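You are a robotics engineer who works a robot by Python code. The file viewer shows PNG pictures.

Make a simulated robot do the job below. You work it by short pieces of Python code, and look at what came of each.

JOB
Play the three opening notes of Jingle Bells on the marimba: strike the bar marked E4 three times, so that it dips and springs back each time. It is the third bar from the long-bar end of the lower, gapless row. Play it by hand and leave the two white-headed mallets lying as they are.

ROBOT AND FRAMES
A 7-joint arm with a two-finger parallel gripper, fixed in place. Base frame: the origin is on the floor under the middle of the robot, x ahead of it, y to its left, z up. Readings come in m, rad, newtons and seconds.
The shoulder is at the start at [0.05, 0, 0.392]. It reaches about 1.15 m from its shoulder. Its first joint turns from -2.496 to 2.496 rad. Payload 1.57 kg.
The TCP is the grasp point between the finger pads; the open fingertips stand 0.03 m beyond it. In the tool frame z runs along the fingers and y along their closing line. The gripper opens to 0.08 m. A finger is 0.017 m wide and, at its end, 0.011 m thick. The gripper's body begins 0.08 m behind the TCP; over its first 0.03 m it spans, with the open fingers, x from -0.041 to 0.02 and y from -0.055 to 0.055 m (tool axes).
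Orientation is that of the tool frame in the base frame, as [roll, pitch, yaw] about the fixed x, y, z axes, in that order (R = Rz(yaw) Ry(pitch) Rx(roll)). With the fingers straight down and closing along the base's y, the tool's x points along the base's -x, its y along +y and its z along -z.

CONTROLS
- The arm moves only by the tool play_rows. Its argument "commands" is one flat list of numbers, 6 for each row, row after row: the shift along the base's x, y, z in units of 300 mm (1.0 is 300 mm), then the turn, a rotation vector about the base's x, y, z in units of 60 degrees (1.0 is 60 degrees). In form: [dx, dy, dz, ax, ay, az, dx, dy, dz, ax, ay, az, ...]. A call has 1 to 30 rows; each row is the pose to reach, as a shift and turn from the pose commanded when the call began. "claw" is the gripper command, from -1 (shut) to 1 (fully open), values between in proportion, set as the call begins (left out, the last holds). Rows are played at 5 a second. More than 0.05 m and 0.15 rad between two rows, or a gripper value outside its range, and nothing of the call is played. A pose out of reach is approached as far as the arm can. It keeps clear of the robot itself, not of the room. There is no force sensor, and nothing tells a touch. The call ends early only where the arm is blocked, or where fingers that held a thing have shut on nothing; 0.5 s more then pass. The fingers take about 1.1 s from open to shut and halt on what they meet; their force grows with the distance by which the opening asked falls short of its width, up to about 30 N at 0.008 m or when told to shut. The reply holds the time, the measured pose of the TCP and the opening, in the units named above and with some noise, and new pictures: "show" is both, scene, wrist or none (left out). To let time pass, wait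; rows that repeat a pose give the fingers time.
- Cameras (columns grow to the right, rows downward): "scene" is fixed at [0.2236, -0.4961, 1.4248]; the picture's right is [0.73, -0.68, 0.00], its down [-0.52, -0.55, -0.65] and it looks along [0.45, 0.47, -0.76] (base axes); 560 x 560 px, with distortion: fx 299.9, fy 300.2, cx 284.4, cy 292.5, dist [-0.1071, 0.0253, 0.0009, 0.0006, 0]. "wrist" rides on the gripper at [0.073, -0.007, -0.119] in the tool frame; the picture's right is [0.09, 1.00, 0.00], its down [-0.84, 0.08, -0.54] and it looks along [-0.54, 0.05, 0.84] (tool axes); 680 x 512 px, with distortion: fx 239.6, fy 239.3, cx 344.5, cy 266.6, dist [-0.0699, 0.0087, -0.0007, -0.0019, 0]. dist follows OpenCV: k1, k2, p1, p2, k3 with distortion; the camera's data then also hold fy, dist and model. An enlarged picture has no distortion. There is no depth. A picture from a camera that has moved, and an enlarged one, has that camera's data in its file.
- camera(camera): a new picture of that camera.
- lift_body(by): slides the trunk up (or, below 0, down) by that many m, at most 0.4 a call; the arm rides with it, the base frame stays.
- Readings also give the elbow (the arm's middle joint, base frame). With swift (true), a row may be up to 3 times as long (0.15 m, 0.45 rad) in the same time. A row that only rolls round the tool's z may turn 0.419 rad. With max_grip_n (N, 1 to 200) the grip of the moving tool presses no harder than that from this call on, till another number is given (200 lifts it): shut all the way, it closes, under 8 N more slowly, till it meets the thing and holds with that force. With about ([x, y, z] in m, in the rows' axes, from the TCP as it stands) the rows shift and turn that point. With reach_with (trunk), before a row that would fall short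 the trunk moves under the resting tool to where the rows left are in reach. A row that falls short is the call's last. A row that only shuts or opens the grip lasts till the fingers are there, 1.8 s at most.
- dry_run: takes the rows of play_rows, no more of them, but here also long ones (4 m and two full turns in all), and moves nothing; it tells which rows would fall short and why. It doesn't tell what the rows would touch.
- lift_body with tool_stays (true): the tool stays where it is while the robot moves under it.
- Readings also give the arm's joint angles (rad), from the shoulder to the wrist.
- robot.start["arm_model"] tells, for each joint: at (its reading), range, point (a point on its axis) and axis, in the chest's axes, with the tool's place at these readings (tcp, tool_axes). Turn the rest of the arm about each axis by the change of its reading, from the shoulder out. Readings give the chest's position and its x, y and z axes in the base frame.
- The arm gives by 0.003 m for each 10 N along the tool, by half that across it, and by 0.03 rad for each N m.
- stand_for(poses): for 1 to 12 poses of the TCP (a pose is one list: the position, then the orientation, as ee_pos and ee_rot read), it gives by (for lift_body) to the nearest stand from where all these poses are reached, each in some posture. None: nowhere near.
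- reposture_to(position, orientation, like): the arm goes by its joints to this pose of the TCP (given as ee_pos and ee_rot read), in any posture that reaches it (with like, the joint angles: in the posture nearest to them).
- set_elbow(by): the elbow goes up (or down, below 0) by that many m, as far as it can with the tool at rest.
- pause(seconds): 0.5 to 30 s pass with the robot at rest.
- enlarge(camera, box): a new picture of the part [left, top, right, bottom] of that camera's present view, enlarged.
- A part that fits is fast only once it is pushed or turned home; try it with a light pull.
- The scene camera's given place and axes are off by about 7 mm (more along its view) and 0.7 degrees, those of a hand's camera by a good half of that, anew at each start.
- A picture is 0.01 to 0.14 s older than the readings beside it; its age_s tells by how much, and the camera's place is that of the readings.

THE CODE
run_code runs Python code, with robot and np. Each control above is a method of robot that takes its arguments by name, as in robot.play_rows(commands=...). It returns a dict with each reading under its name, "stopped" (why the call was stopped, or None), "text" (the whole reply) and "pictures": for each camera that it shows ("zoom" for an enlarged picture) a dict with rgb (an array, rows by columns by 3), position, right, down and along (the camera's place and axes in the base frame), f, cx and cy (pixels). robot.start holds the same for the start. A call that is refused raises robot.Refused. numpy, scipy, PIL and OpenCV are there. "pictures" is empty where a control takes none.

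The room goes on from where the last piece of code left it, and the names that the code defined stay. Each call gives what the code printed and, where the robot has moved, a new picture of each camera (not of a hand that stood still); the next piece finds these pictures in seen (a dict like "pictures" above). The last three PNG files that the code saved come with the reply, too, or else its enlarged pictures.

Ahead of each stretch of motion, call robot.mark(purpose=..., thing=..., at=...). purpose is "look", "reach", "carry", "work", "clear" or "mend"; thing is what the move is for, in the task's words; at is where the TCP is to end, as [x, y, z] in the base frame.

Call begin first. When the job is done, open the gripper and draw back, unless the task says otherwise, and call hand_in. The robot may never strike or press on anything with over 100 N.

Request:
begin()

```text
The code runs in /workdir/runs/start0.
t: 0.0
ee_pos: [0.3909, 0.0636, 0.7375]
ee_rot: [-3.14, 0.0, -3.141]
gripper_width: 0.0801
joint angles: [-0.094, -0.019, -0.049, 0.344, 0.099, 0.607, 0.113]
elbow: [0.1542, 0.0357, 1.0035]
trunk travel left (down, up): [-0.112, 0.098]
chest position: [0.0001, -0.0, 0.4767]
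chest axes: [[1.0, 0.0, -0.0004], [0.0, 1.0, -0.0012], [0.0004, 0.0012, 1.0]]
at 0 s; pictures: scene, wrist
```

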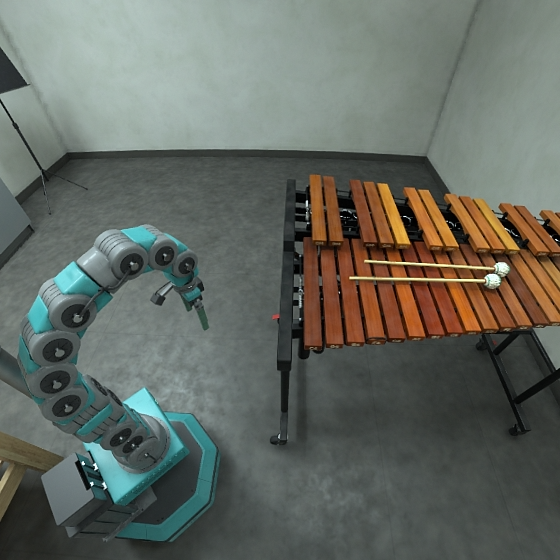

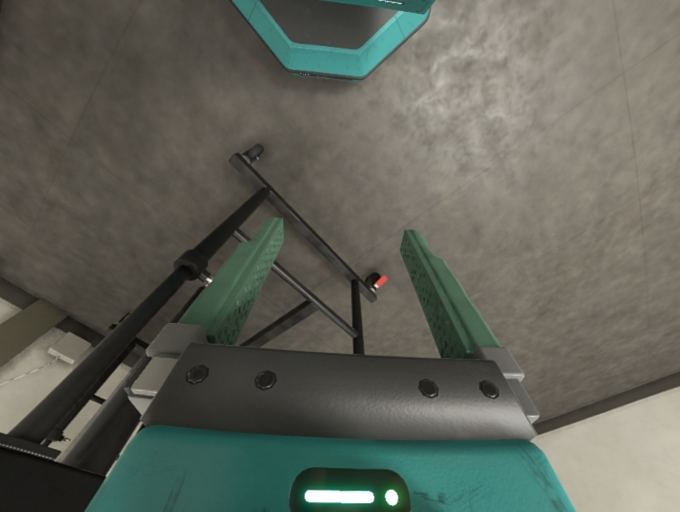

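```python
print(robot.start.keys())
print(robot.start['arm_model'])
for k,v in robot.start['pictures'].items(): print(k,{a:b for a,b in v.items() if a!='rgb'})
z1=robot.enlarge(camera='scene',box=[270,160,470,360])
z2=robot.enlarge(camera='scene',box=[295,290,385,380])
z3=robot.enlarge(camera='scene',box=[290,220,390,320])
print(z2['text'])
print({a:b for a,b in z2['pictures']['zoom'].items() if a!='rgb'})
```

```text
dict_keys(['stopped', 'text', 't', 'ee_pos', 'ee_rot', 'gripper_width', 'joint angles', 'elbow', 'trunk travel left (down, up)', 'chest position', 'chest axes', 'pictures', 'arm_model'])
{'at': [-0.0939, -0.01937, -0.04817, 0.34418, 0.09948, 0.60737, 0.1131], 'range': [[-2.46091, 2.46091], [-0.41888, 0.64577], [-0.62832, 0.62832], [-0.29671, 0.64577], [-2.86234, 2.86234], [-0.68068, 0.68068], [-3.00197, 3.00197]], 'point': [[0.0498, -0.0005, -0.0847], [0.0456, -0.0012, 0.1442], [0.0369, 0.0013, 0.2878], [0.1523, 0.0344, 0.5262], [0.2216, 0.0422, 0.5442], [0.3903, 0.0614, 0.4758], [0.3903, 0.0615, 0.4158]], 'axis': [[0.0004, 0.0012, -1.0], [-0.2813, 2.9868, 0.0036], [1.9878, 0.1871, 0.1171], [-0.3509, 3.9665, -0.3795], [0.9623, 0.109, 0.2492], [-0.3385, 2.9808, 0.0037], [0.0005, 0.0013, -1.0]], 'slides': [False, False, False, False, False, False, False], 'tcp': [0.3904, 0.0617, 0.2608], 'tool_axes': [[-1.0, 0.0, -0.0005], [0.0, 1.0, 0.0013], [0.0005, 0.0013, -1.0]]}
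scene {'position': array([ 0.2236, -0.4961,  1.4248]), 'right': array([ 0.7288, -0.6848,  0.    ]), 'down': array([-0.5193, -0.5527, -0.6518]), 'along': array([ 0.4463,  0.475 , -0.7584]), 'f': 299.9, 'cx': 284.4, 'cy': 292.5, 'fy': 300.2, 'dist': array([-0.1071,  0.0253,  0.0009,  0.0006,  0.    ]), 'model': 'radial', 'age_s': 0.106}
wrist {'position': array([0.3178, 0.0585, 0.8573]), 'right': array([-9.320e-02,  9.956e-01, -4.000e-04]), 'down': array([0.8364, 0.0786, 0.5424]), 'along': array([ 0.5401,  0.0503, -0.8401]), 'f': 239.6, 'cx': 344.5, 'cy': 266.6, 'fy': 239.3, 'dist': array([-0.0699,  0.0087, -0.0007, -0.0019,  0.    ]), 'model': 'radial', 'age_s': 0.124}
6.08 times; it has an f, cx and cy of its own
{'position': array([ 0.2236, -0.4961,  1.4248]), 'right': array([ 0.7288, -0.6848,  0.    ]), 'down': array([-0.5193, -0.5527, -0.6518]), 'along': array([ 0.4463,  0.475 , -0.7584]), 'f': 1823.9, 'cx': -64.4, 'cy': 16.5, 'age_s': 0.106}
at 0 s; pictures: 002_zoom.png, 003_zoom.png, 004_zoom.png
```

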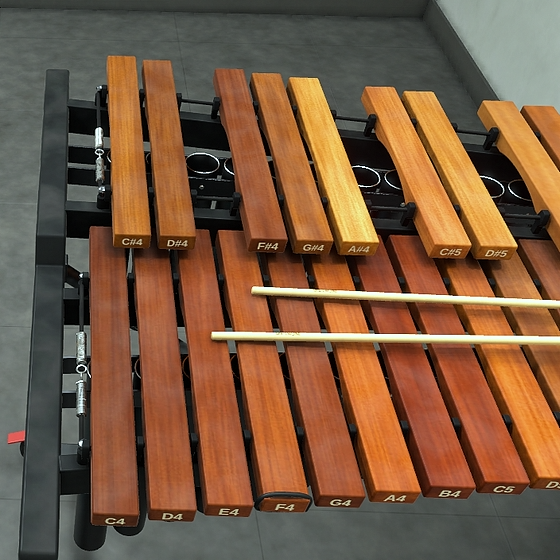

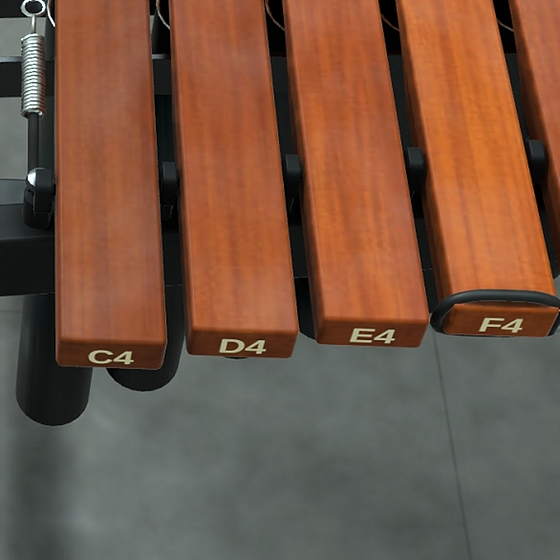

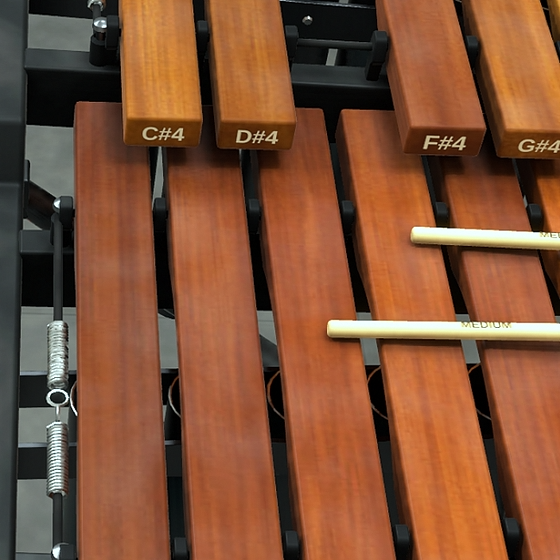

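```python
from PIL import Image
a=robot.enlarge(camera='scene',box=[230,290,400,460])
b=robot.enlarge(camera='wrist',box=[0,212,300,512])
c=robot.enlarge(camera='wrist',box=[170,120,420,370])
for z in (a,b,c): print({k:v for k,v in z['pictures']['zoom'].items() if k!='rgb'}, z['pictures']['zoom']['rgb'].shape)
```

```text
{'position': array([ 0.2236, -0.4961,  1.4248]), 'right': array([ 0.7288, -0.6848,  0.    ]), 'down': array([-0.5193, -0.5527, -0.6518]), 'along': array([ 0.4463,  0.475 , -0.7584]), 'f': 944.4, 'cx': 178.0, 'cy': 7.9, 'age_s': 0.106} (560, 560, 3)
{'position': array([0.3178, 0.0585, 0.8573]), 'right': array([-9.320e-02,  9.956e-01, -4.000e-04]), 'down': array([0.8364, 0.0786, 0.5424]), 'along': array([ 0.5401,  0.0503, -0.8401]), 'f': 354.8, 'cx': 615.1, 'cy': 91.0, 'age_s': 0.124} (513, 680, 3)
{'position': array([0.3178, 0.0585, 0.8573]), 'right': array([-9.320e-02,  9.956e-01, -4.000e-04]), 'down': array([0.8364, 0.0786, 0.5424]), 'along': array([ 0.5401,  0.0503, -0.8401]), 'f': 464.8, 'cx': 443.1, 'cy': 302.0, 'age_s': 0.124} (513, 680, 3)
at 0 s; pictures: 005_zoom.png, 006_zoom.png, 007_zoom.png
```

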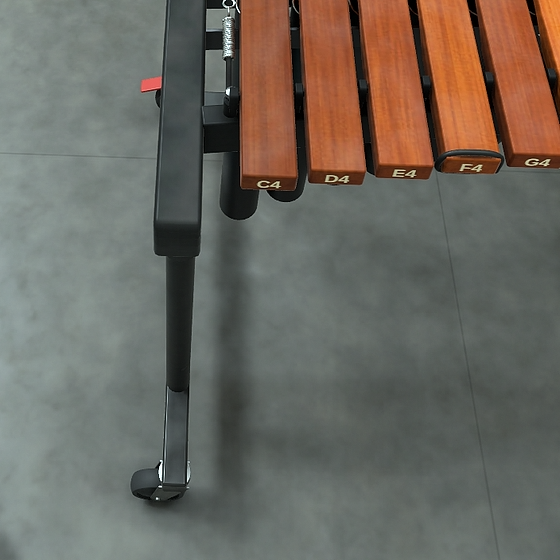

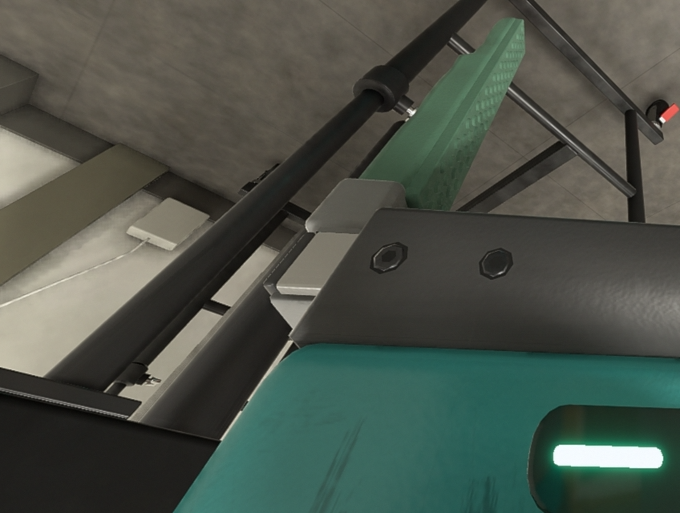

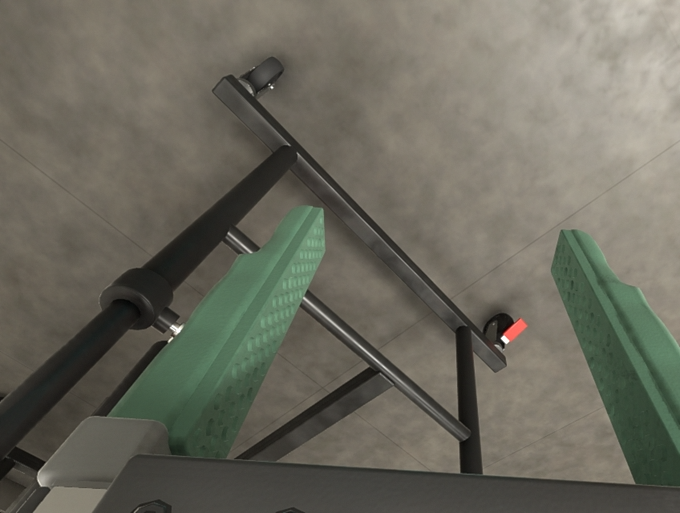

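```python
import cv2
def ray(p,u,v):
    if 'dist' in p:
        K=np.array([[p['f'],0,p['cx']],[0,p['fy'],p['cy']],[0,0,1]])
        x,y=cv2.undistortPointsIter(np.array([[[u,v]]],float),K,np.array(p['dist']),None,None,(3,100,1e-9))[0,0]
    else: x,y=(u-p['cx'])/p['f'],(v-p['cy'])/p['f']
    d=np.array(p['along'])+x*np.array(p['right'])+y*np.array(p['down'])
    return np.array(p['position']),d/np.linalg.norm(d)
def tri(*rs):
    A=np.zeros((3,3));B=np.zeros(3)
    for o,d in rs:
        M=np.eye(3)-np.outer(d,d);A+=M;B+=M@o
    P=np.linalg.solve(A,B)
    return P.round(4),[round(np.linalg.norm(np.cross(P-o,d)),4) for o,d in rs]
def onz(r,z):
    o,d=r;return o+d*(z-o[2])/d[2]
def proj(p,P):
    d=np.array(P)-p['position'];c=np.array([d@p['right'],d@p['down'],d@p['along']])
    if 'dist' in p:
        K=np.array([[p['f'],0,p['cx']],[0,p['fy'],p['cy']],[0,0,1]])
        return cv2.projectPoints(c[None],np.zeros(3),np.zeros(3),K,np.array(p['dist']))[0][0,0]
    return np.array([p['cx']+p['f']*c[0]/c[2],p['cy']+p['f']*c[1]/c[2]])
A,B,C=[z['pictures']['zoom'] for z in (a,b,c)]
Z1,Z2,Z3=[z['pictures']['zoom'] for z in (z1,z2,z3)]
print('red',tri(ray(A,151,85),ray(C,516,329)))
print('foot',tri(ray(A,175,485),ray(C,222,84)))
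print('leg',tri(ray(A,178,385),ray(C,287,155)))
p0=onz(ray(C,222,84),0.11);p1=onz(ray(C,501,367),0.11);print(p0,p1,(p1-p0)/np.linalg.norm(p1-p0))
for z in (0.8,0.85,0.9,0.95,1.0):
    print(z,'frame near',onz(ray(A,178,222),z).round(3),'far',onz(ray(Z1,57,70),z).round(3),'E4 near',onz(ray(Z2,317,317),z).round(3),onz(ray(Z2,429,316),z).round(3),'far',onz(ray(Z3,325,110),z).round(3))
for uv in [(0,390),(220,440),(0,368),(140,400),(130,420),(75,380)]:
    print(uv,ray(B,*uv)[1])
```

```text
red (array([0.8685, 0.259 , 0.0715]), [np.float64(0.0068), np.float64(0.0068)])
foot (array([ 0.4464, -0.2563,  0.1082]), [np.float64(0.0029), np.float64(0.0029)])
leg (array([ 0.5367, -0.1682,  0.1157]), [np.float64(0.0059), np.float64(0.0059)])
[ 0.44901678 -0.25574294  0.11      ] [0.9489017  0.23969209 0.11      ] [0.71026103 0.7039384  0.        ]
0.8 frame near [ 0.45  -0.255  0.8  ] far [1.035 0.327 0.8  ] E4 near [ 0.594 -0.322  0.8  ] [ 0.627 -0.352  0.8  ] far [ 0.903 -0.08   0.8  ]
0.85 frame near [ 0.432 -0.274  0.85 ] far [0.97  0.261 0.85 ] E4 near [ 0.564 -0.336  0.85 ] [ 0.594 -0.364  0.85 ] far [ 0.849 -0.114  0.85 ]
0.9 frame near [ 0.414 -0.294  0.9  ] far [0.905 0.195 0.9  ] E4 near [ 0.535 -0.35   0.9  ] [ 0.562 -0.375  0.9  ] far [ 0.794 -0.147  0.9  ]
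0.95 frame near [ 0.396 -0.313  0.95 ] far [0.84  0.129 0.95 ] E4 near [ 0.505 -0.364  0.95 ] [ 0.53  -0.387  0.95 ] far [ 0.74 -0.18  0.95]
1.0 frame near [ 0.378 -0.332  1.   ] far [0.775 0.063 1.   ] E4 near [ 0.475 -0.378  1.   ] [ 0.498 -0.398  1.   ] far [ 0.686 -0.213  1.   ]
(0, 390) [ 0.64775679 -0.741223   -0.17606705]
(220, 440) [ 0.81894561 -0.54782209 -0.17093579]
(0, 368) [ 0.63063937 -0.75153175 -0.19363371]
(140, 400) [ 0.73939896 -0.64445479 -0.19485175]
(130, 420) [ 0.74735089 -0.64115608 -0.17431446]
(75, 380) [ 0.68333027 -0.7023705  -0.19933747]
at 0 s; pictures: none, as the robot has not moved
```

```python
from scipy.spatial.transform import Rotation as Rot
for z in (0.85,0.87,0.89):
    n0=(onz(ray(Z2,317,317),z)+onz(ray(Z2,429,316),z))/2
    m0=(onz(ray(Z3,284,400),z)+onz(ray(Z3,370,400),z))/2
    print(z,n0.round(3),m0.round(3),np.linalg.norm(m0-n0),'mallet',onz(ray(Z3,330,328),z+0.005).round(3))
P0=np.array(robot.start['ee_pos'])
H=np.array([0.655,-0.27,1.0])
def bez(P,t):
    P=[np.array(p,float) for p in P]
    while len(P)>1: P=[(1-t)*p+t*q for p,q in zip(P[:-1],P[1:])]
    return P[0]
ctrl=[P0,P0+[0.04,-0.03,0.22],[0.53,-0.12,1.02],H]
N=16
rows=[]
for i in range(1,N+1):
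    s=i/N; t=0.5*s+0.5*(3*s*s-2*s**3)
    p=bez(ctrl,t)
    print(p.round(3), round((p[0]-0.449)*0.704-(p[1]+0.256)*0.710,3))
    rows+=list((p-P0)/0.3)+[0,0,-45/60*t]
print(np.linalg.norm(np.diff(np.vstack([np.zeros(6),np.reshape(rows,(-1,6))])[:,:3],axis=0),axis=1)*0.3)
print(robot.dry_run(commands=rows)['text'])
print(robot.stand_for(poses=[[0.655,-0.27,z,np.pi,0,np.pi*0.75] for z in (1.0,0.93,0.88)])['text'])
```

```text
0.85 [ 0.579 -0.35   0.85 ] [ 0.685 -0.247  0.85 ] 0.14791667806558742 mallet [ 0.718 -0.221  0.855]
0.87 [ 0.567 -0.355  0.87 ] [ 0.669 -0.255  0.87 ] 0.14276995997005554 mallet [ 0.7   -0.231  0.875]
0.89 [ 0.555 -0.36   0.89 ] [ 0.653 -0.264  0.89 ] 0.13762324187452368 mallet [ 0.683 -0.24   0.895]
[0.396 0.06  0.761] -0.262
[0.402 0.054 0.79 ] -0.253
[0.411 0.044 0.821] -0.24
[0.422 0.031 0.853] -0.223
[0.436 0.014 0.884] -0.201
[ 0.452 -0.007  0.912] -0.175
[ 0.471 -0.031  0.938] -0.145
[ 0.491 -0.058  0.959] -0.111
[ 0.513 -0.088  0.976] -0.074
[ 0.536 -0.118  0.988] -0.036
[ 0.559 -0.149  0.996] 0.002
[ 0.582 -0.179  1.001] 0.039
[ 0.604 -0.207  1.003] 0.075
[ 0.624 -0.232  1.003] 0.106
[ 0.641 -0.253  1.002] 0.134
[ 0.655 -0.27   1.   ] 0.155
[0.02444677 0.02988272 0.03371785 0.03624937 0.03785163 0.03888676
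 0.03961809 0.04015421 0.04044548 0.04032937 0.03959695 0.03805139
 0.03554339 0.0319834  0.02733734 0.0216136 ]
would fall short: row 3, 4, 5, 6, 7, 8, 9, 10, 11, 12, 13, 14, 15, 16 (row 3: joint 6 at its end (1 is at the shoulder); short by 0.028 m and 0.035 rad; no clear posture reaches the last pose from here; with reach_with the robot looks for a place from which the rows are in reach)
by: None
at 0 s; pictures: scene, wrist
```

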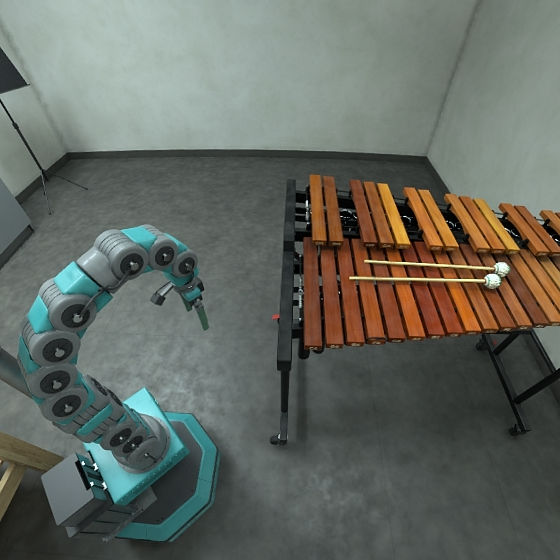

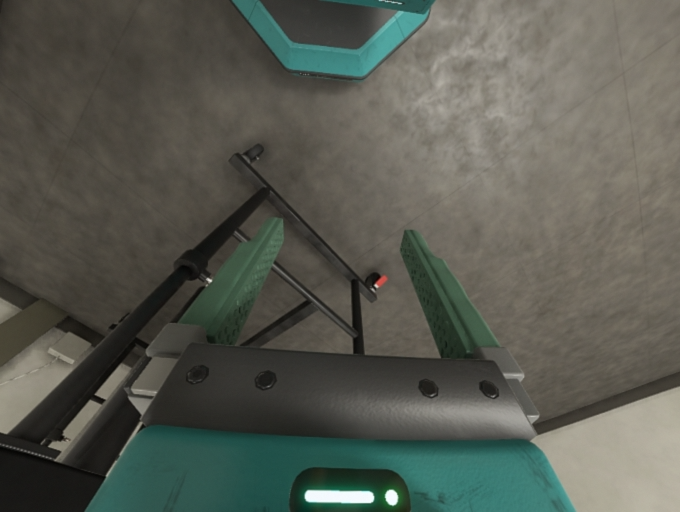

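```python
from scipy.optimize import least_squares
M=robot.start['arm_model']
q0=np.array(M['at']);rng=np.array(M['range']);pts=np.array(M['point']);axs=np.array(M['axis'])
chest=np.array(robot.start['chest position'])
def fk(q,lift=0,allp=False):
    R=np.eye(3);t=np.zeros(3);out=[]
    for i in range(7):
        out.append(R@pts[i]+t+chest+[0,0,lift])
        Ri=Rot.from_rotvec(axs[i]*(q[i]-q0[i])).as_matrix()
        t=t+R@(pts[i]-Ri@pts[i]);R=R@Ri
    p=R@np.array(M['tcp'])+t+chest+[0,0,lift]
    Rt=R@np.array(M['tool_axes']).T
    return (p,Rt,out) if allp else (p,Rt)
Rdown=np.diag([-1.,1,-1])
def ori(az,tilt,roll=0):
    return Rot.from_euler('z',az,degrees=True).as_matrix()@Rot.from_euler('y',-tilt,degrees=True).as_matrix()@Rdown@Rot.from_euler('z',roll,degrees=True).as_matrix()
def ik(p,R,lift=0,qi=None):
    def f(q):
        pp,RR=fk(q,lift)
        return np.r_[pp-p,0.3*Rot.from_matrix(RR@R.T).as_rotvec(),1e-3*(q[2])]
    s=least_squares(f,q0 if qi is None else qi,bounds=(rng[:,0]+0.01,rng[:,1]-0.01))
    return s.x,np.linalg.norm(s.fun[:6])
for lift in (0,0.05,0.09):
  for tilt in (10,20,30,40,50):
    R=ori(-26,tilt);o=[]
    for tz in (0.85,0.90,0.96):
        q,e=ik(np.array([0.64,-0.285,tz])-0.03*R[:,2],R,lift);o.append((round(e,3),q[[1,3,5]].round(2).tolist()))
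    print(lift,tilt,[(float(a),b) for a,b in o])
```

```text
0 10 [(0.121, [0.14, 0.06, 0.67]), (0.147, [0.13, 0.06, 0.67]), (0.181, [0.11, 0.05, 0.67])]
0 20 [(0.082, [0.15, 0.04, 0.67]), (0.108, [0.13, 0.03, 0.67]), (0.142, [0.12, 0.03, 0.67])]
0 30 [(0.044, [0.16, 0.01, 0.67]), (0.07, [0.15, 0.01, 0.67]), (0.104, [0.13, 0.0, 0.67])]
0 40 [(0.007, [0.18, -0.03, 0.67]), (0.034, [0.16, -0.03, 0.67]), (0.069, [0.14, -0.03, 0.67])]
0 50 [(0.0, [0.1, 0.14, 0.48]), (0.0, [0.15, -0.01, 0.62]), (0.034, [0.14, -0.03, 0.63])]
0.05 10 [(0.096, [0.16, 0.06, 0.67]), (0.121, [0.14, 0.06, 0.67]), (0.153, [0.12, 0.06, 0.67])]
0.05 20 [(0.056, [0.17, 0.04, 0.67]), (0.082, [0.15, 0.04, 0.67]), (0.114, [0.13, 0.03, 0.67])]
0.05 30 [(0.018, [0.18, 0.0, 0.67]), (0.044, [0.16, 0.01, 0.67]), (0.076, [0.14, 0.0, 0.67])]
0.05 40 [(0.0, [0.13, 0.1, 0.54]), (0.007, [0.18, -0.03, 0.67]), (0.04, [0.16, -0.03, 0.67])]
0.05 50 [(0.0, [0.09, 0.2, 0.4]), (0.0, [0.1, 0.14, 0.48]), (0.005, [0.16, -0.03, 0.64])]
0.09 10 [(0.077, [0.18, 0.06, 0.67]), (0.101, [0.16, 0.06, 0.67]), (0.131, [0.14, 0.06, 0.67])]
0.09 20 [(0.037, [0.19, 0.03, 0.67]), (0.061, [0.17, 0.04, 0.67]), (0.092, [0.14, 0.04, 0.67])]
0.09 30 [(0.0, [0.2, 0.01, 0.66]), (0.023, [0.18, 0.0, 0.67]), (0.054, [0.16, 0.01, 0.67])]
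0.09 40 [(0.0, [0.12, 0.16, 0.48]), (0.0, [0.14, 0.08, 0.56]), (0.018, [0.17, -0.03, 0.67])]
0.09 50 [(0.0, [0.09, 0.24, 0.35]), (0.0, [0.09, 0.19, 0.41]), (0.0, [0.11, 0.1, 0.51])]
at 0 s; pictures: none, as the robot has not moved
```

```python
from PIL import ImageDraw
g=robot.enlarge(camera='scene',box=[135,240,235,340])['pictures']['zoom']
im=Image.fromarray(g['rgb']).resize((1120,1120),Image.LANCZOS);d=ImageDraw.Draw(im)
for nm,v in dict(tcp=[0,0,0],cam=[0.073,-0.007,-0.119],t1=[0,0.045,0.03],t2=[0,-0.045,0.03],c2=[0.1,-0.007,-0.119],c3=[0.1,-0.007,-0.15],c4=[0.073,-0.007,-0.15]).items():
    u=proj(g,P0+Rdown@v)*2;d.ellipse([u[0]-4,u[1]-4,u[0]+4,u[1]+4],fill='red');d.text((u[0]+6,u[1]),nm,fill='yellow')
im.save('g.png')
print(onz(ray(A,178,255),0.803))
r=ray(A,178,222);print([onz(r,z).round(3) for z in (0.84,0.85,0.86)])
h=robot.enlarge(camera='scene',box=[265,270,365,370])['pictures']['zoom']
Image.fromarray((255*(h['rgb']/255.)**0.6).astype('uint8')).resize((1120,1120),Image.LANCZOS).save('h.png')
```

```text
[ 0.43138816 -0.27495069  0.803     ]
[array([ 0.436, -0.27 ,  0.84 ]), array([ 0.432, -0.274,  0.85 ]), array([ 0.428, -0.278,  0.86 ])]
at 0 s; pictures: g.png, h.png
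```

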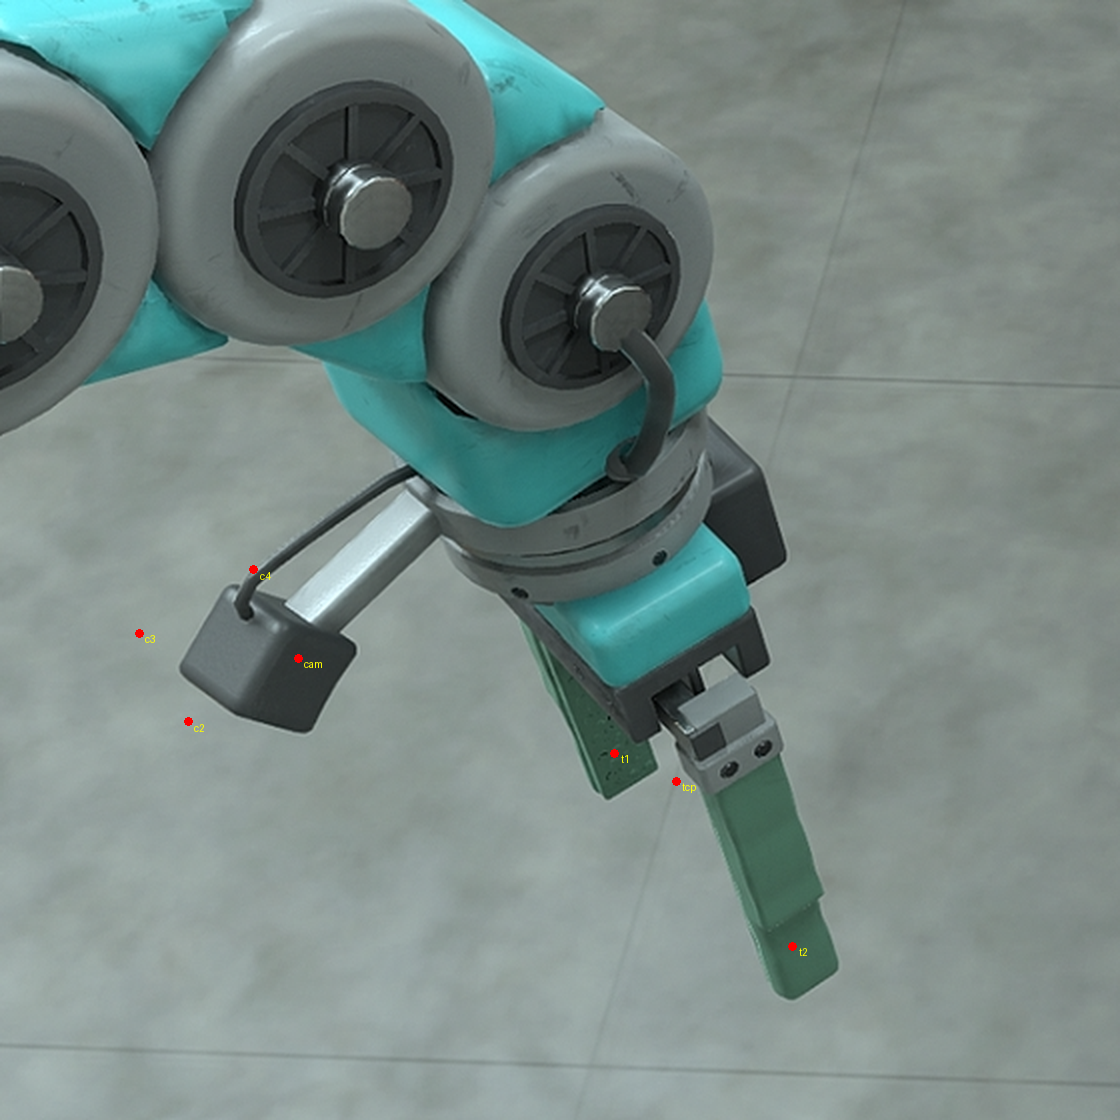

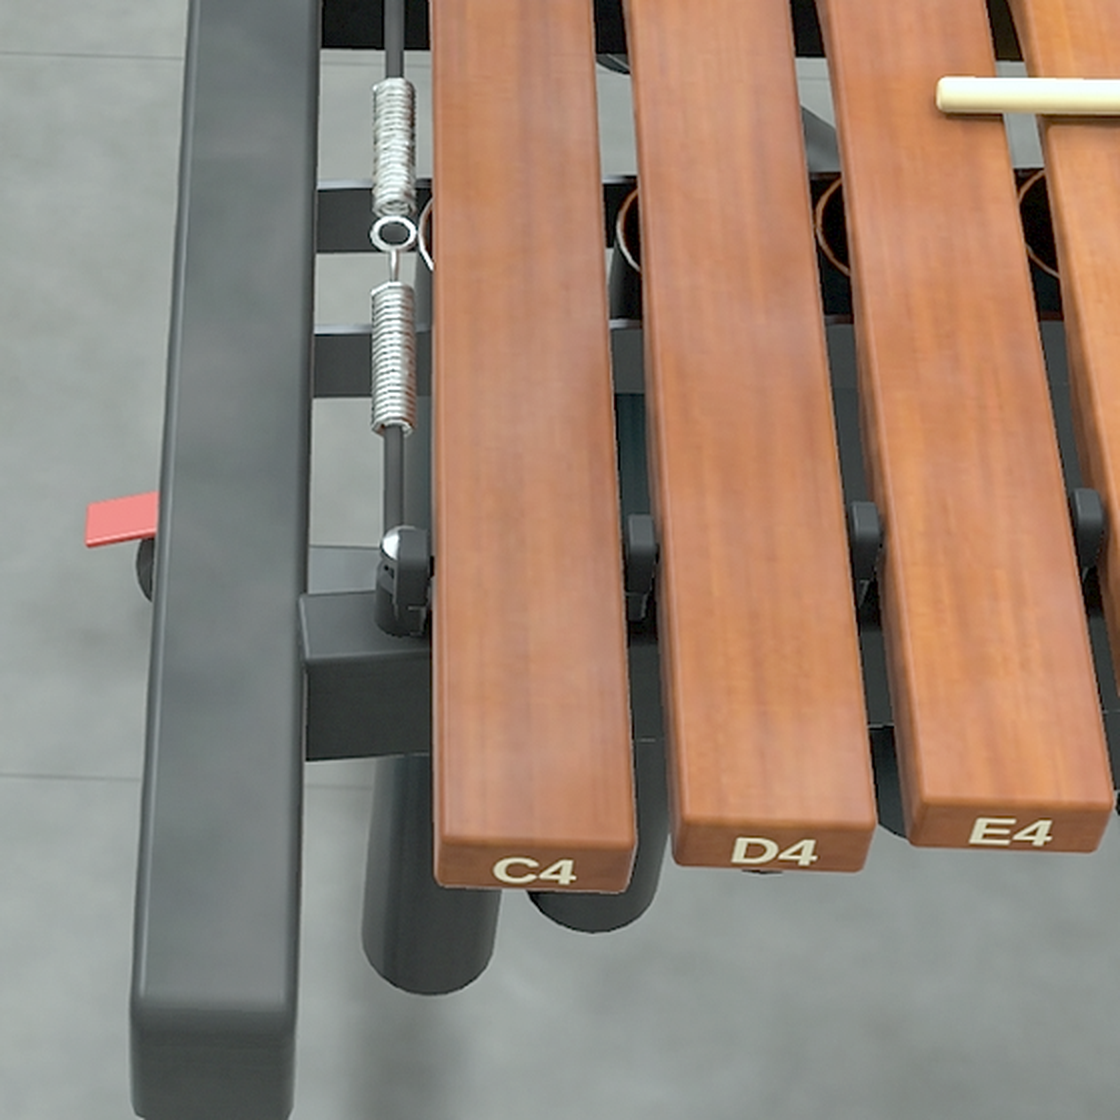

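```python
def Rof(r): return Rot.from_euler('xyz',r['ee_rot']).as_matrix()
L=0.09
R1=ori(-27,46)
tip1=np.array([0.585,-0.25,0.96]);H=tip1-0.03*R1[:,2]
Ps=P0+[0,0,L]
ctrl=[Ps,Ps+[0.05,-0.03,0.09],[0.51,-0.12,0.985],H]
rv=Rot.from_matrix(R1@Rdown.T).as_rotvec()
def arc(N=13):
    out=[]
    for i in range(1,N+1):
        s=i/N;t=0.5*s+0.5*(3*s*s-2*s**3)
        out.append((bez(ctrl,t),ori(-27*t,46*(1-(1-t)**1.8))))
    return out
q=q0
for p,R in arc():
    q,e=ik(p,R,L,q);tp=p+0.03*R[:,2];cm=p+R@[0.073,-0.007,-0.119]
    print(tp.round(3),round((tp[0]-0.449)*0.704-(tp[1]+0.256)*0.710,3),cm.round(3),round(e,4),q.round(2))
for tilt in (40,43,46):
  R=ori(-27,tilt)
  print(tilt,robot.stand_for(poses=[list(np.array([0.63,-0.285,z])-0.03*R[:,2])+list(Rot.from_matrix(R).as_euler('xyz')) for z in (0.94,0.87)])['text'])
```

```text
[0.4   0.059 0.81 ] -0.258 [0.317 0.053 0.954] 0.0 [-0.17 -0.03 -0.    0.34 -0.01  0.6   0.19]
[0.412 0.049 0.826] -0.243 [0.318 0.047 0.963] 0.0 [-0.16 -0.04 -0.    0.34 -0.03  0.59  0.2 ]
[0.427 0.035 0.845] -0.222 [0.32  0.037 0.972] 0.0 [-0.14 -0.04 -0.    0.33 -0.06  0.57  0.21]
[0.444 0.015 0.866] -0.196 [0.326 0.023 0.981] 0.0 [-0.1  -0.05  0.    0.32 -0.08  0.56  0.21]
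[ 0.463 -0.011  0.886] -0.164 [0.334 0.004 0.99 ] 0.0 [-0.05 -0.05  0.    0.31 -0.09  0.54  0.19]
[ 0.482 -0.042  0.905] -0.129 [ 0.346 -0.019  0.997] 0.0 [ 0.02 -0.05  0.    0.3  -0.1   0.52  0.17]
[ 0.502 -0.076  0.923] -0.091 [ 0.359 -0.045  1.003] 0.0 [ 0.1  -0.05  0.    0.29 -0.09  0.5   0.13]
[ 0.52  -0.111  0.937] -0.053 [ 0.375 -0.073  1.007] 0.0 [ 0.18 -0.03  0.    0.27 -0.08  0.49  0.1 ]
[ 0.538 -0.147  0.947] -0.015 [ 0.391 -0.101  1.01 ] 0.0 [ 0.25 -0.02  0.    0.26 -0.06  0.48  0.08]
[ 0.553 -0.18   0.955] 0.019 [ 0.406 -0.128  1.012] 0.0 [ 0.31 -0.    0.    0.24 -0.05  0.48  0.06]
[ 0.567 -0.209  0.959] 0.049 [ 0.42  -0.151  1.012] 0.0 [ 0.36  0.01  0.    0.21 -0.04  0.48  0.05]
[ 0.577 -0.232  0.96 ] 0.074 [ 0.432 -0.17   1.012] 0.0 [ 0.39  0.03  0.    0.19 -0.04  0.49  0.04]
[ 0.585 -0.25   0.96 ] 0.091 [ 0.441 -0.185  1.011] 0.0 [ 0.42  0.05  0.    0.18 -0.04  0.5   0.04]
40 by: None
43 by: None
46 by: 0.0
at 0 s; pictures: scene, wrist
```

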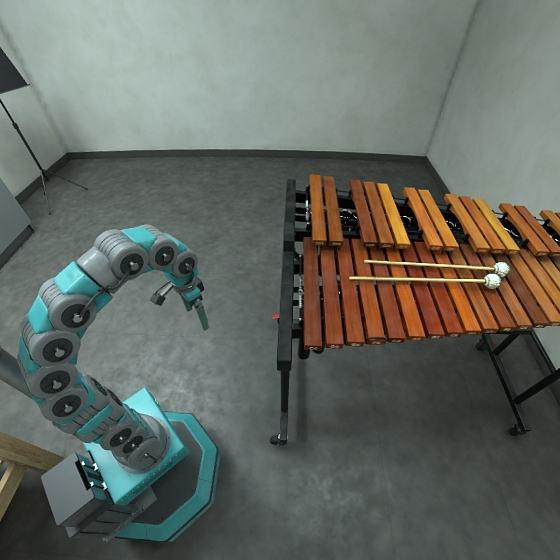

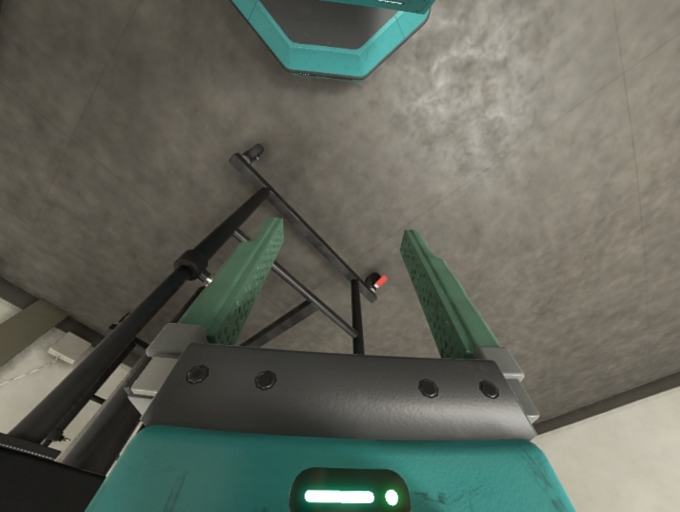

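```python
def mkrows(poses,p0,R0):
    rows=[]
    for p,R in poses:
        rows+=list((np.array(p)-p0)/0.3)+list(Rot.from_matrix(R@R0.T).as_rotvec()/np.radians(60))
    return [float(x) for x in rows]
Rs=Rof(robot.start)
ctrl=[P0,P0+[0.05,-0.03,0.17],[0.51,-0.12,0.985],H]
ps=arc(15)+[(np.array([0.63,-0.285,z])-0.03*R1[:,2],R1) for z in (0.94,0.91,0.87)]
print(robot.dry_run(commands=mkrows(ps,P0,Rs))['text'])
for tilt in (35,40,43,46):
  R=ori(-27,tilt)
  for z in (0.94,0.85):
    print(tilt,z,round(ik(np.array([0.63,-0.285,z])-0.03*R[:,2],R,0)[1],3),robot.dry_run(commands=mkrows([(np.array([0.63,-0.285,z])-0.03*R[:,2],R)],P0,Rs))['text'])
```

```text
every row is in reach
35 0.94 0.07 would fall short: row 1 (row 1: joint 6 at its end (1 is at the shoulder); short by 0.121 m and 0.192 rad; no clear posture reaches the last pose from here; it does with the tool turned by [0.052, -0.227, 0.105] rad about the base axes; with reach_with the robot looks for a place from which the rows are in reach)
35 0.85 0.02 every row is in reach
40 0.94 0.052 would fall short: row 1 (row 1: joint 6 at its end (1 is at the shoulder); short by 0.045 m and 0.07 rad; the last pose is in reach with the trunk moved by 0.05 m; with reach_with the robot looks for a place from which the rows are in reach)
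40 0.85 0.002 every row is in reach
43 0.94 0.041 would fall short: row 1 (row 1: joint 6 at its end (1 is at the shoulder); short by 0.009 m and 0.017 rad; the last pose is in reach with the trunk moved by 0.05 m; with reach_with the robot looks for a place from which the rows are in reach)
43 0.85 0.0 every row is in reach
46 0.94 0.031 every row is in reach
46 0.85 0.0 every row is in reach
at 0 s; pictures: scene, wrist
```

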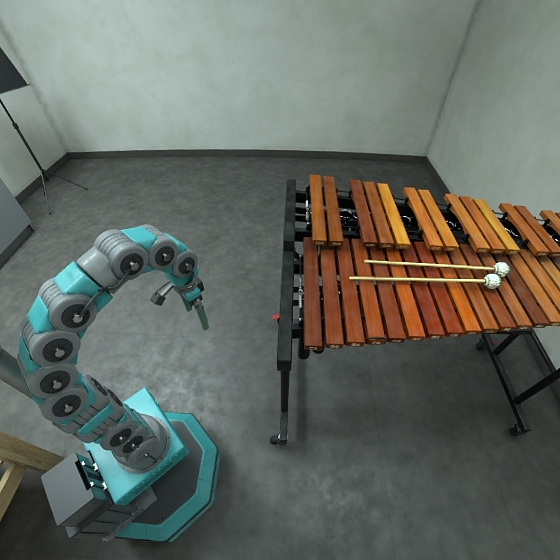

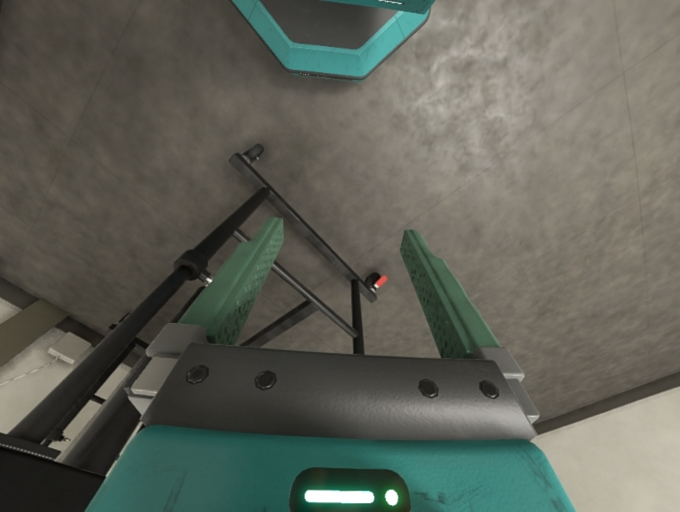

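```python
R1=ori(-27,44)
tip1=np.array([0.585,-0.25,0.955]);H=tip1-0.03*R1[:,2]
robot.mark(purpose='reach',thing='the bar marked E4',at=[float(x) for x in H])
r=robot.lift_body(by=0.07)
print(r['text'])
Ps=np.array(r['ee_pos']);Rs=Rof(r)
ctrl=[Ps,Ps+[0.05,-0.03,0.11],[0.51,-0.12,0.99],H]
ps=[]
N=13
for i in range(1,N+1):
    s=i/N;t=0.5*s+0.5*(3*s*s-2*s**3)
    ps.append((bez(ctrl,t),ori(-27*t,44*(1-(1-t)**1.8))))
rows=mkrows(ps,Ps,Rs)
dr=robot.dry_run(commands=rows)['text'];print(dr)
if 'every row' in dr:
    r1=robot.play_rows(commands=rows,claw=-1,show='both');print(r1['text'],H)
```

```text
t: 1.4
ee_pos: [0.3918, 0.0627, 0.8084]
ee_rot: [-3.14, 0.0, -3.141]
gripper_width: 0.0801
joint angles: [-0.096, -0.019, -0.047, 0.344, 0.096, 0.607, 0.113]
elbow: [0.1537, 0.0327, 1.0727]
trunk travel left (down, up): [-0.182, 0.028]
chest position: [0.0004, 0.0002, 0.5465]
chest axes: [[1.0, 0.0, -0.0004], [0.0, 1.0, -0.0013], [0.0004, 0.0013, 1.0]]
every row is in reach
t: 5.2
ee_pos: [0.5645, -0.2409, 0.9762]
ee_rot: [3.138, 0.765, 2.665]
gripper_width: 0.0
joint angles: [0.284, 0.052, 0.054, 0.215, -0.199, 0.452, 0.094]
elbow: [0.1953, -0.0761, 1.0807]
joints allow a turn about the tool's z of: [3.142, -3.142]
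trunk travel left (down, up): [-0.182, 0.028]
chest position: [0.0006, -0.0003, 0.5465]
chest axes: [[1.0, 0.0, -0.0008], [0.0, 1.0, -0.0003], [0.0008, 0.0003, 1.0]] [ 0.56643165 -0.24053895  0.97658019]
at 5 s; pictures: scene, wrist
```

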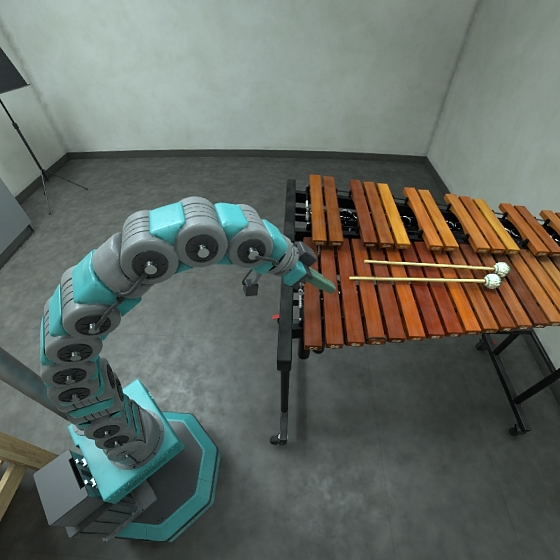

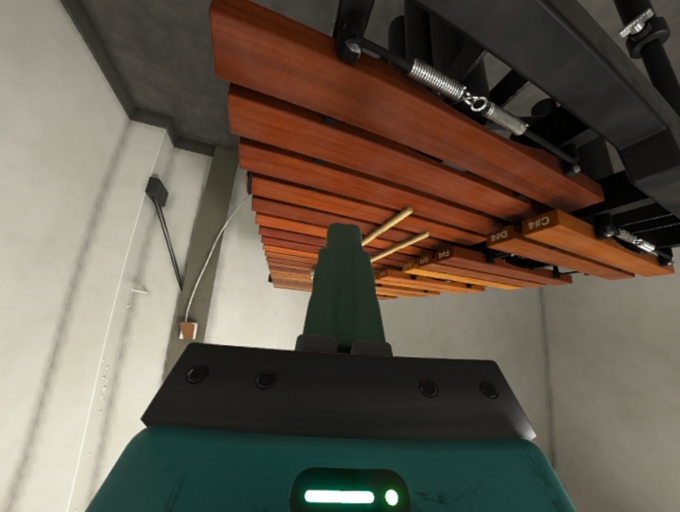

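```python
W1=seen['wrist'];S1=seen['scene']
wa=robot.enlarge(camera='wrist',box=[190,0,450,260])['pictures']['zoom']
wb=robot.enlarge(camera='wrist',box=[390,40,680,300])['pictures']['zoom']
sa=robot.enlarge(camera='scene',box=[270,228,400,358])['pictures']['zoom']
def sv(p,n,g=0.7,k=2):
    a=(255*(p['rgb']/255.)**g).astype('uint8');Image.fromarray(a).resize((a.shape[1]*k,a.shape[0]*k),Image.LANCZOS).save(n)
sv(wa,'wa.png');sv(wb,'wb.png');sv(sa,'sa.png')
for p in (wa,wb,sa): print({k:v for k,v in p.items() if k!='rgb'})
```

```text
{'position': array([ 0.4414, -0.1858,  1.0118]), 'right': array([ 0.3938,  0.9171, -0.0621]), 'down': array([ 0.2352, -0.0351,  0.9714]), 'along': array([ 0.8886, -0.3971, -0.2294]), 'f': 423.6, 'cx': 387.1, 'cy': 524.7, 'age_s': 0.096}
{'position': array([ 0.4414, -0.1858,  1.0118]), 'right': array([ 0.3938,  0.9171, -0.0621]), 'down': array([ 0.2352, -0.0351,  0.9714]), 'along': array([ 0.8886, -0.3971, -0.2294]), 'f': 405.1, 'cx': -22.5, 'cy': 447.2, 'age_s': 0.096}
{'position': array([ 0.2236, -0.4961,  1.4248]), 'right': array([ 0.7288, -0.6848,  0.    ]), 'down': array([-0.5193, -0.5527, -0.6518]), 'along': array([ 0.4463,  0.475 , -0.7584]), 'f': 1267.0, 'cx': 61.3, 'cy': 278.1, 'age_s': 0.111}
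at 5 s; pictures: wa.png, wb.png, sa.png
```

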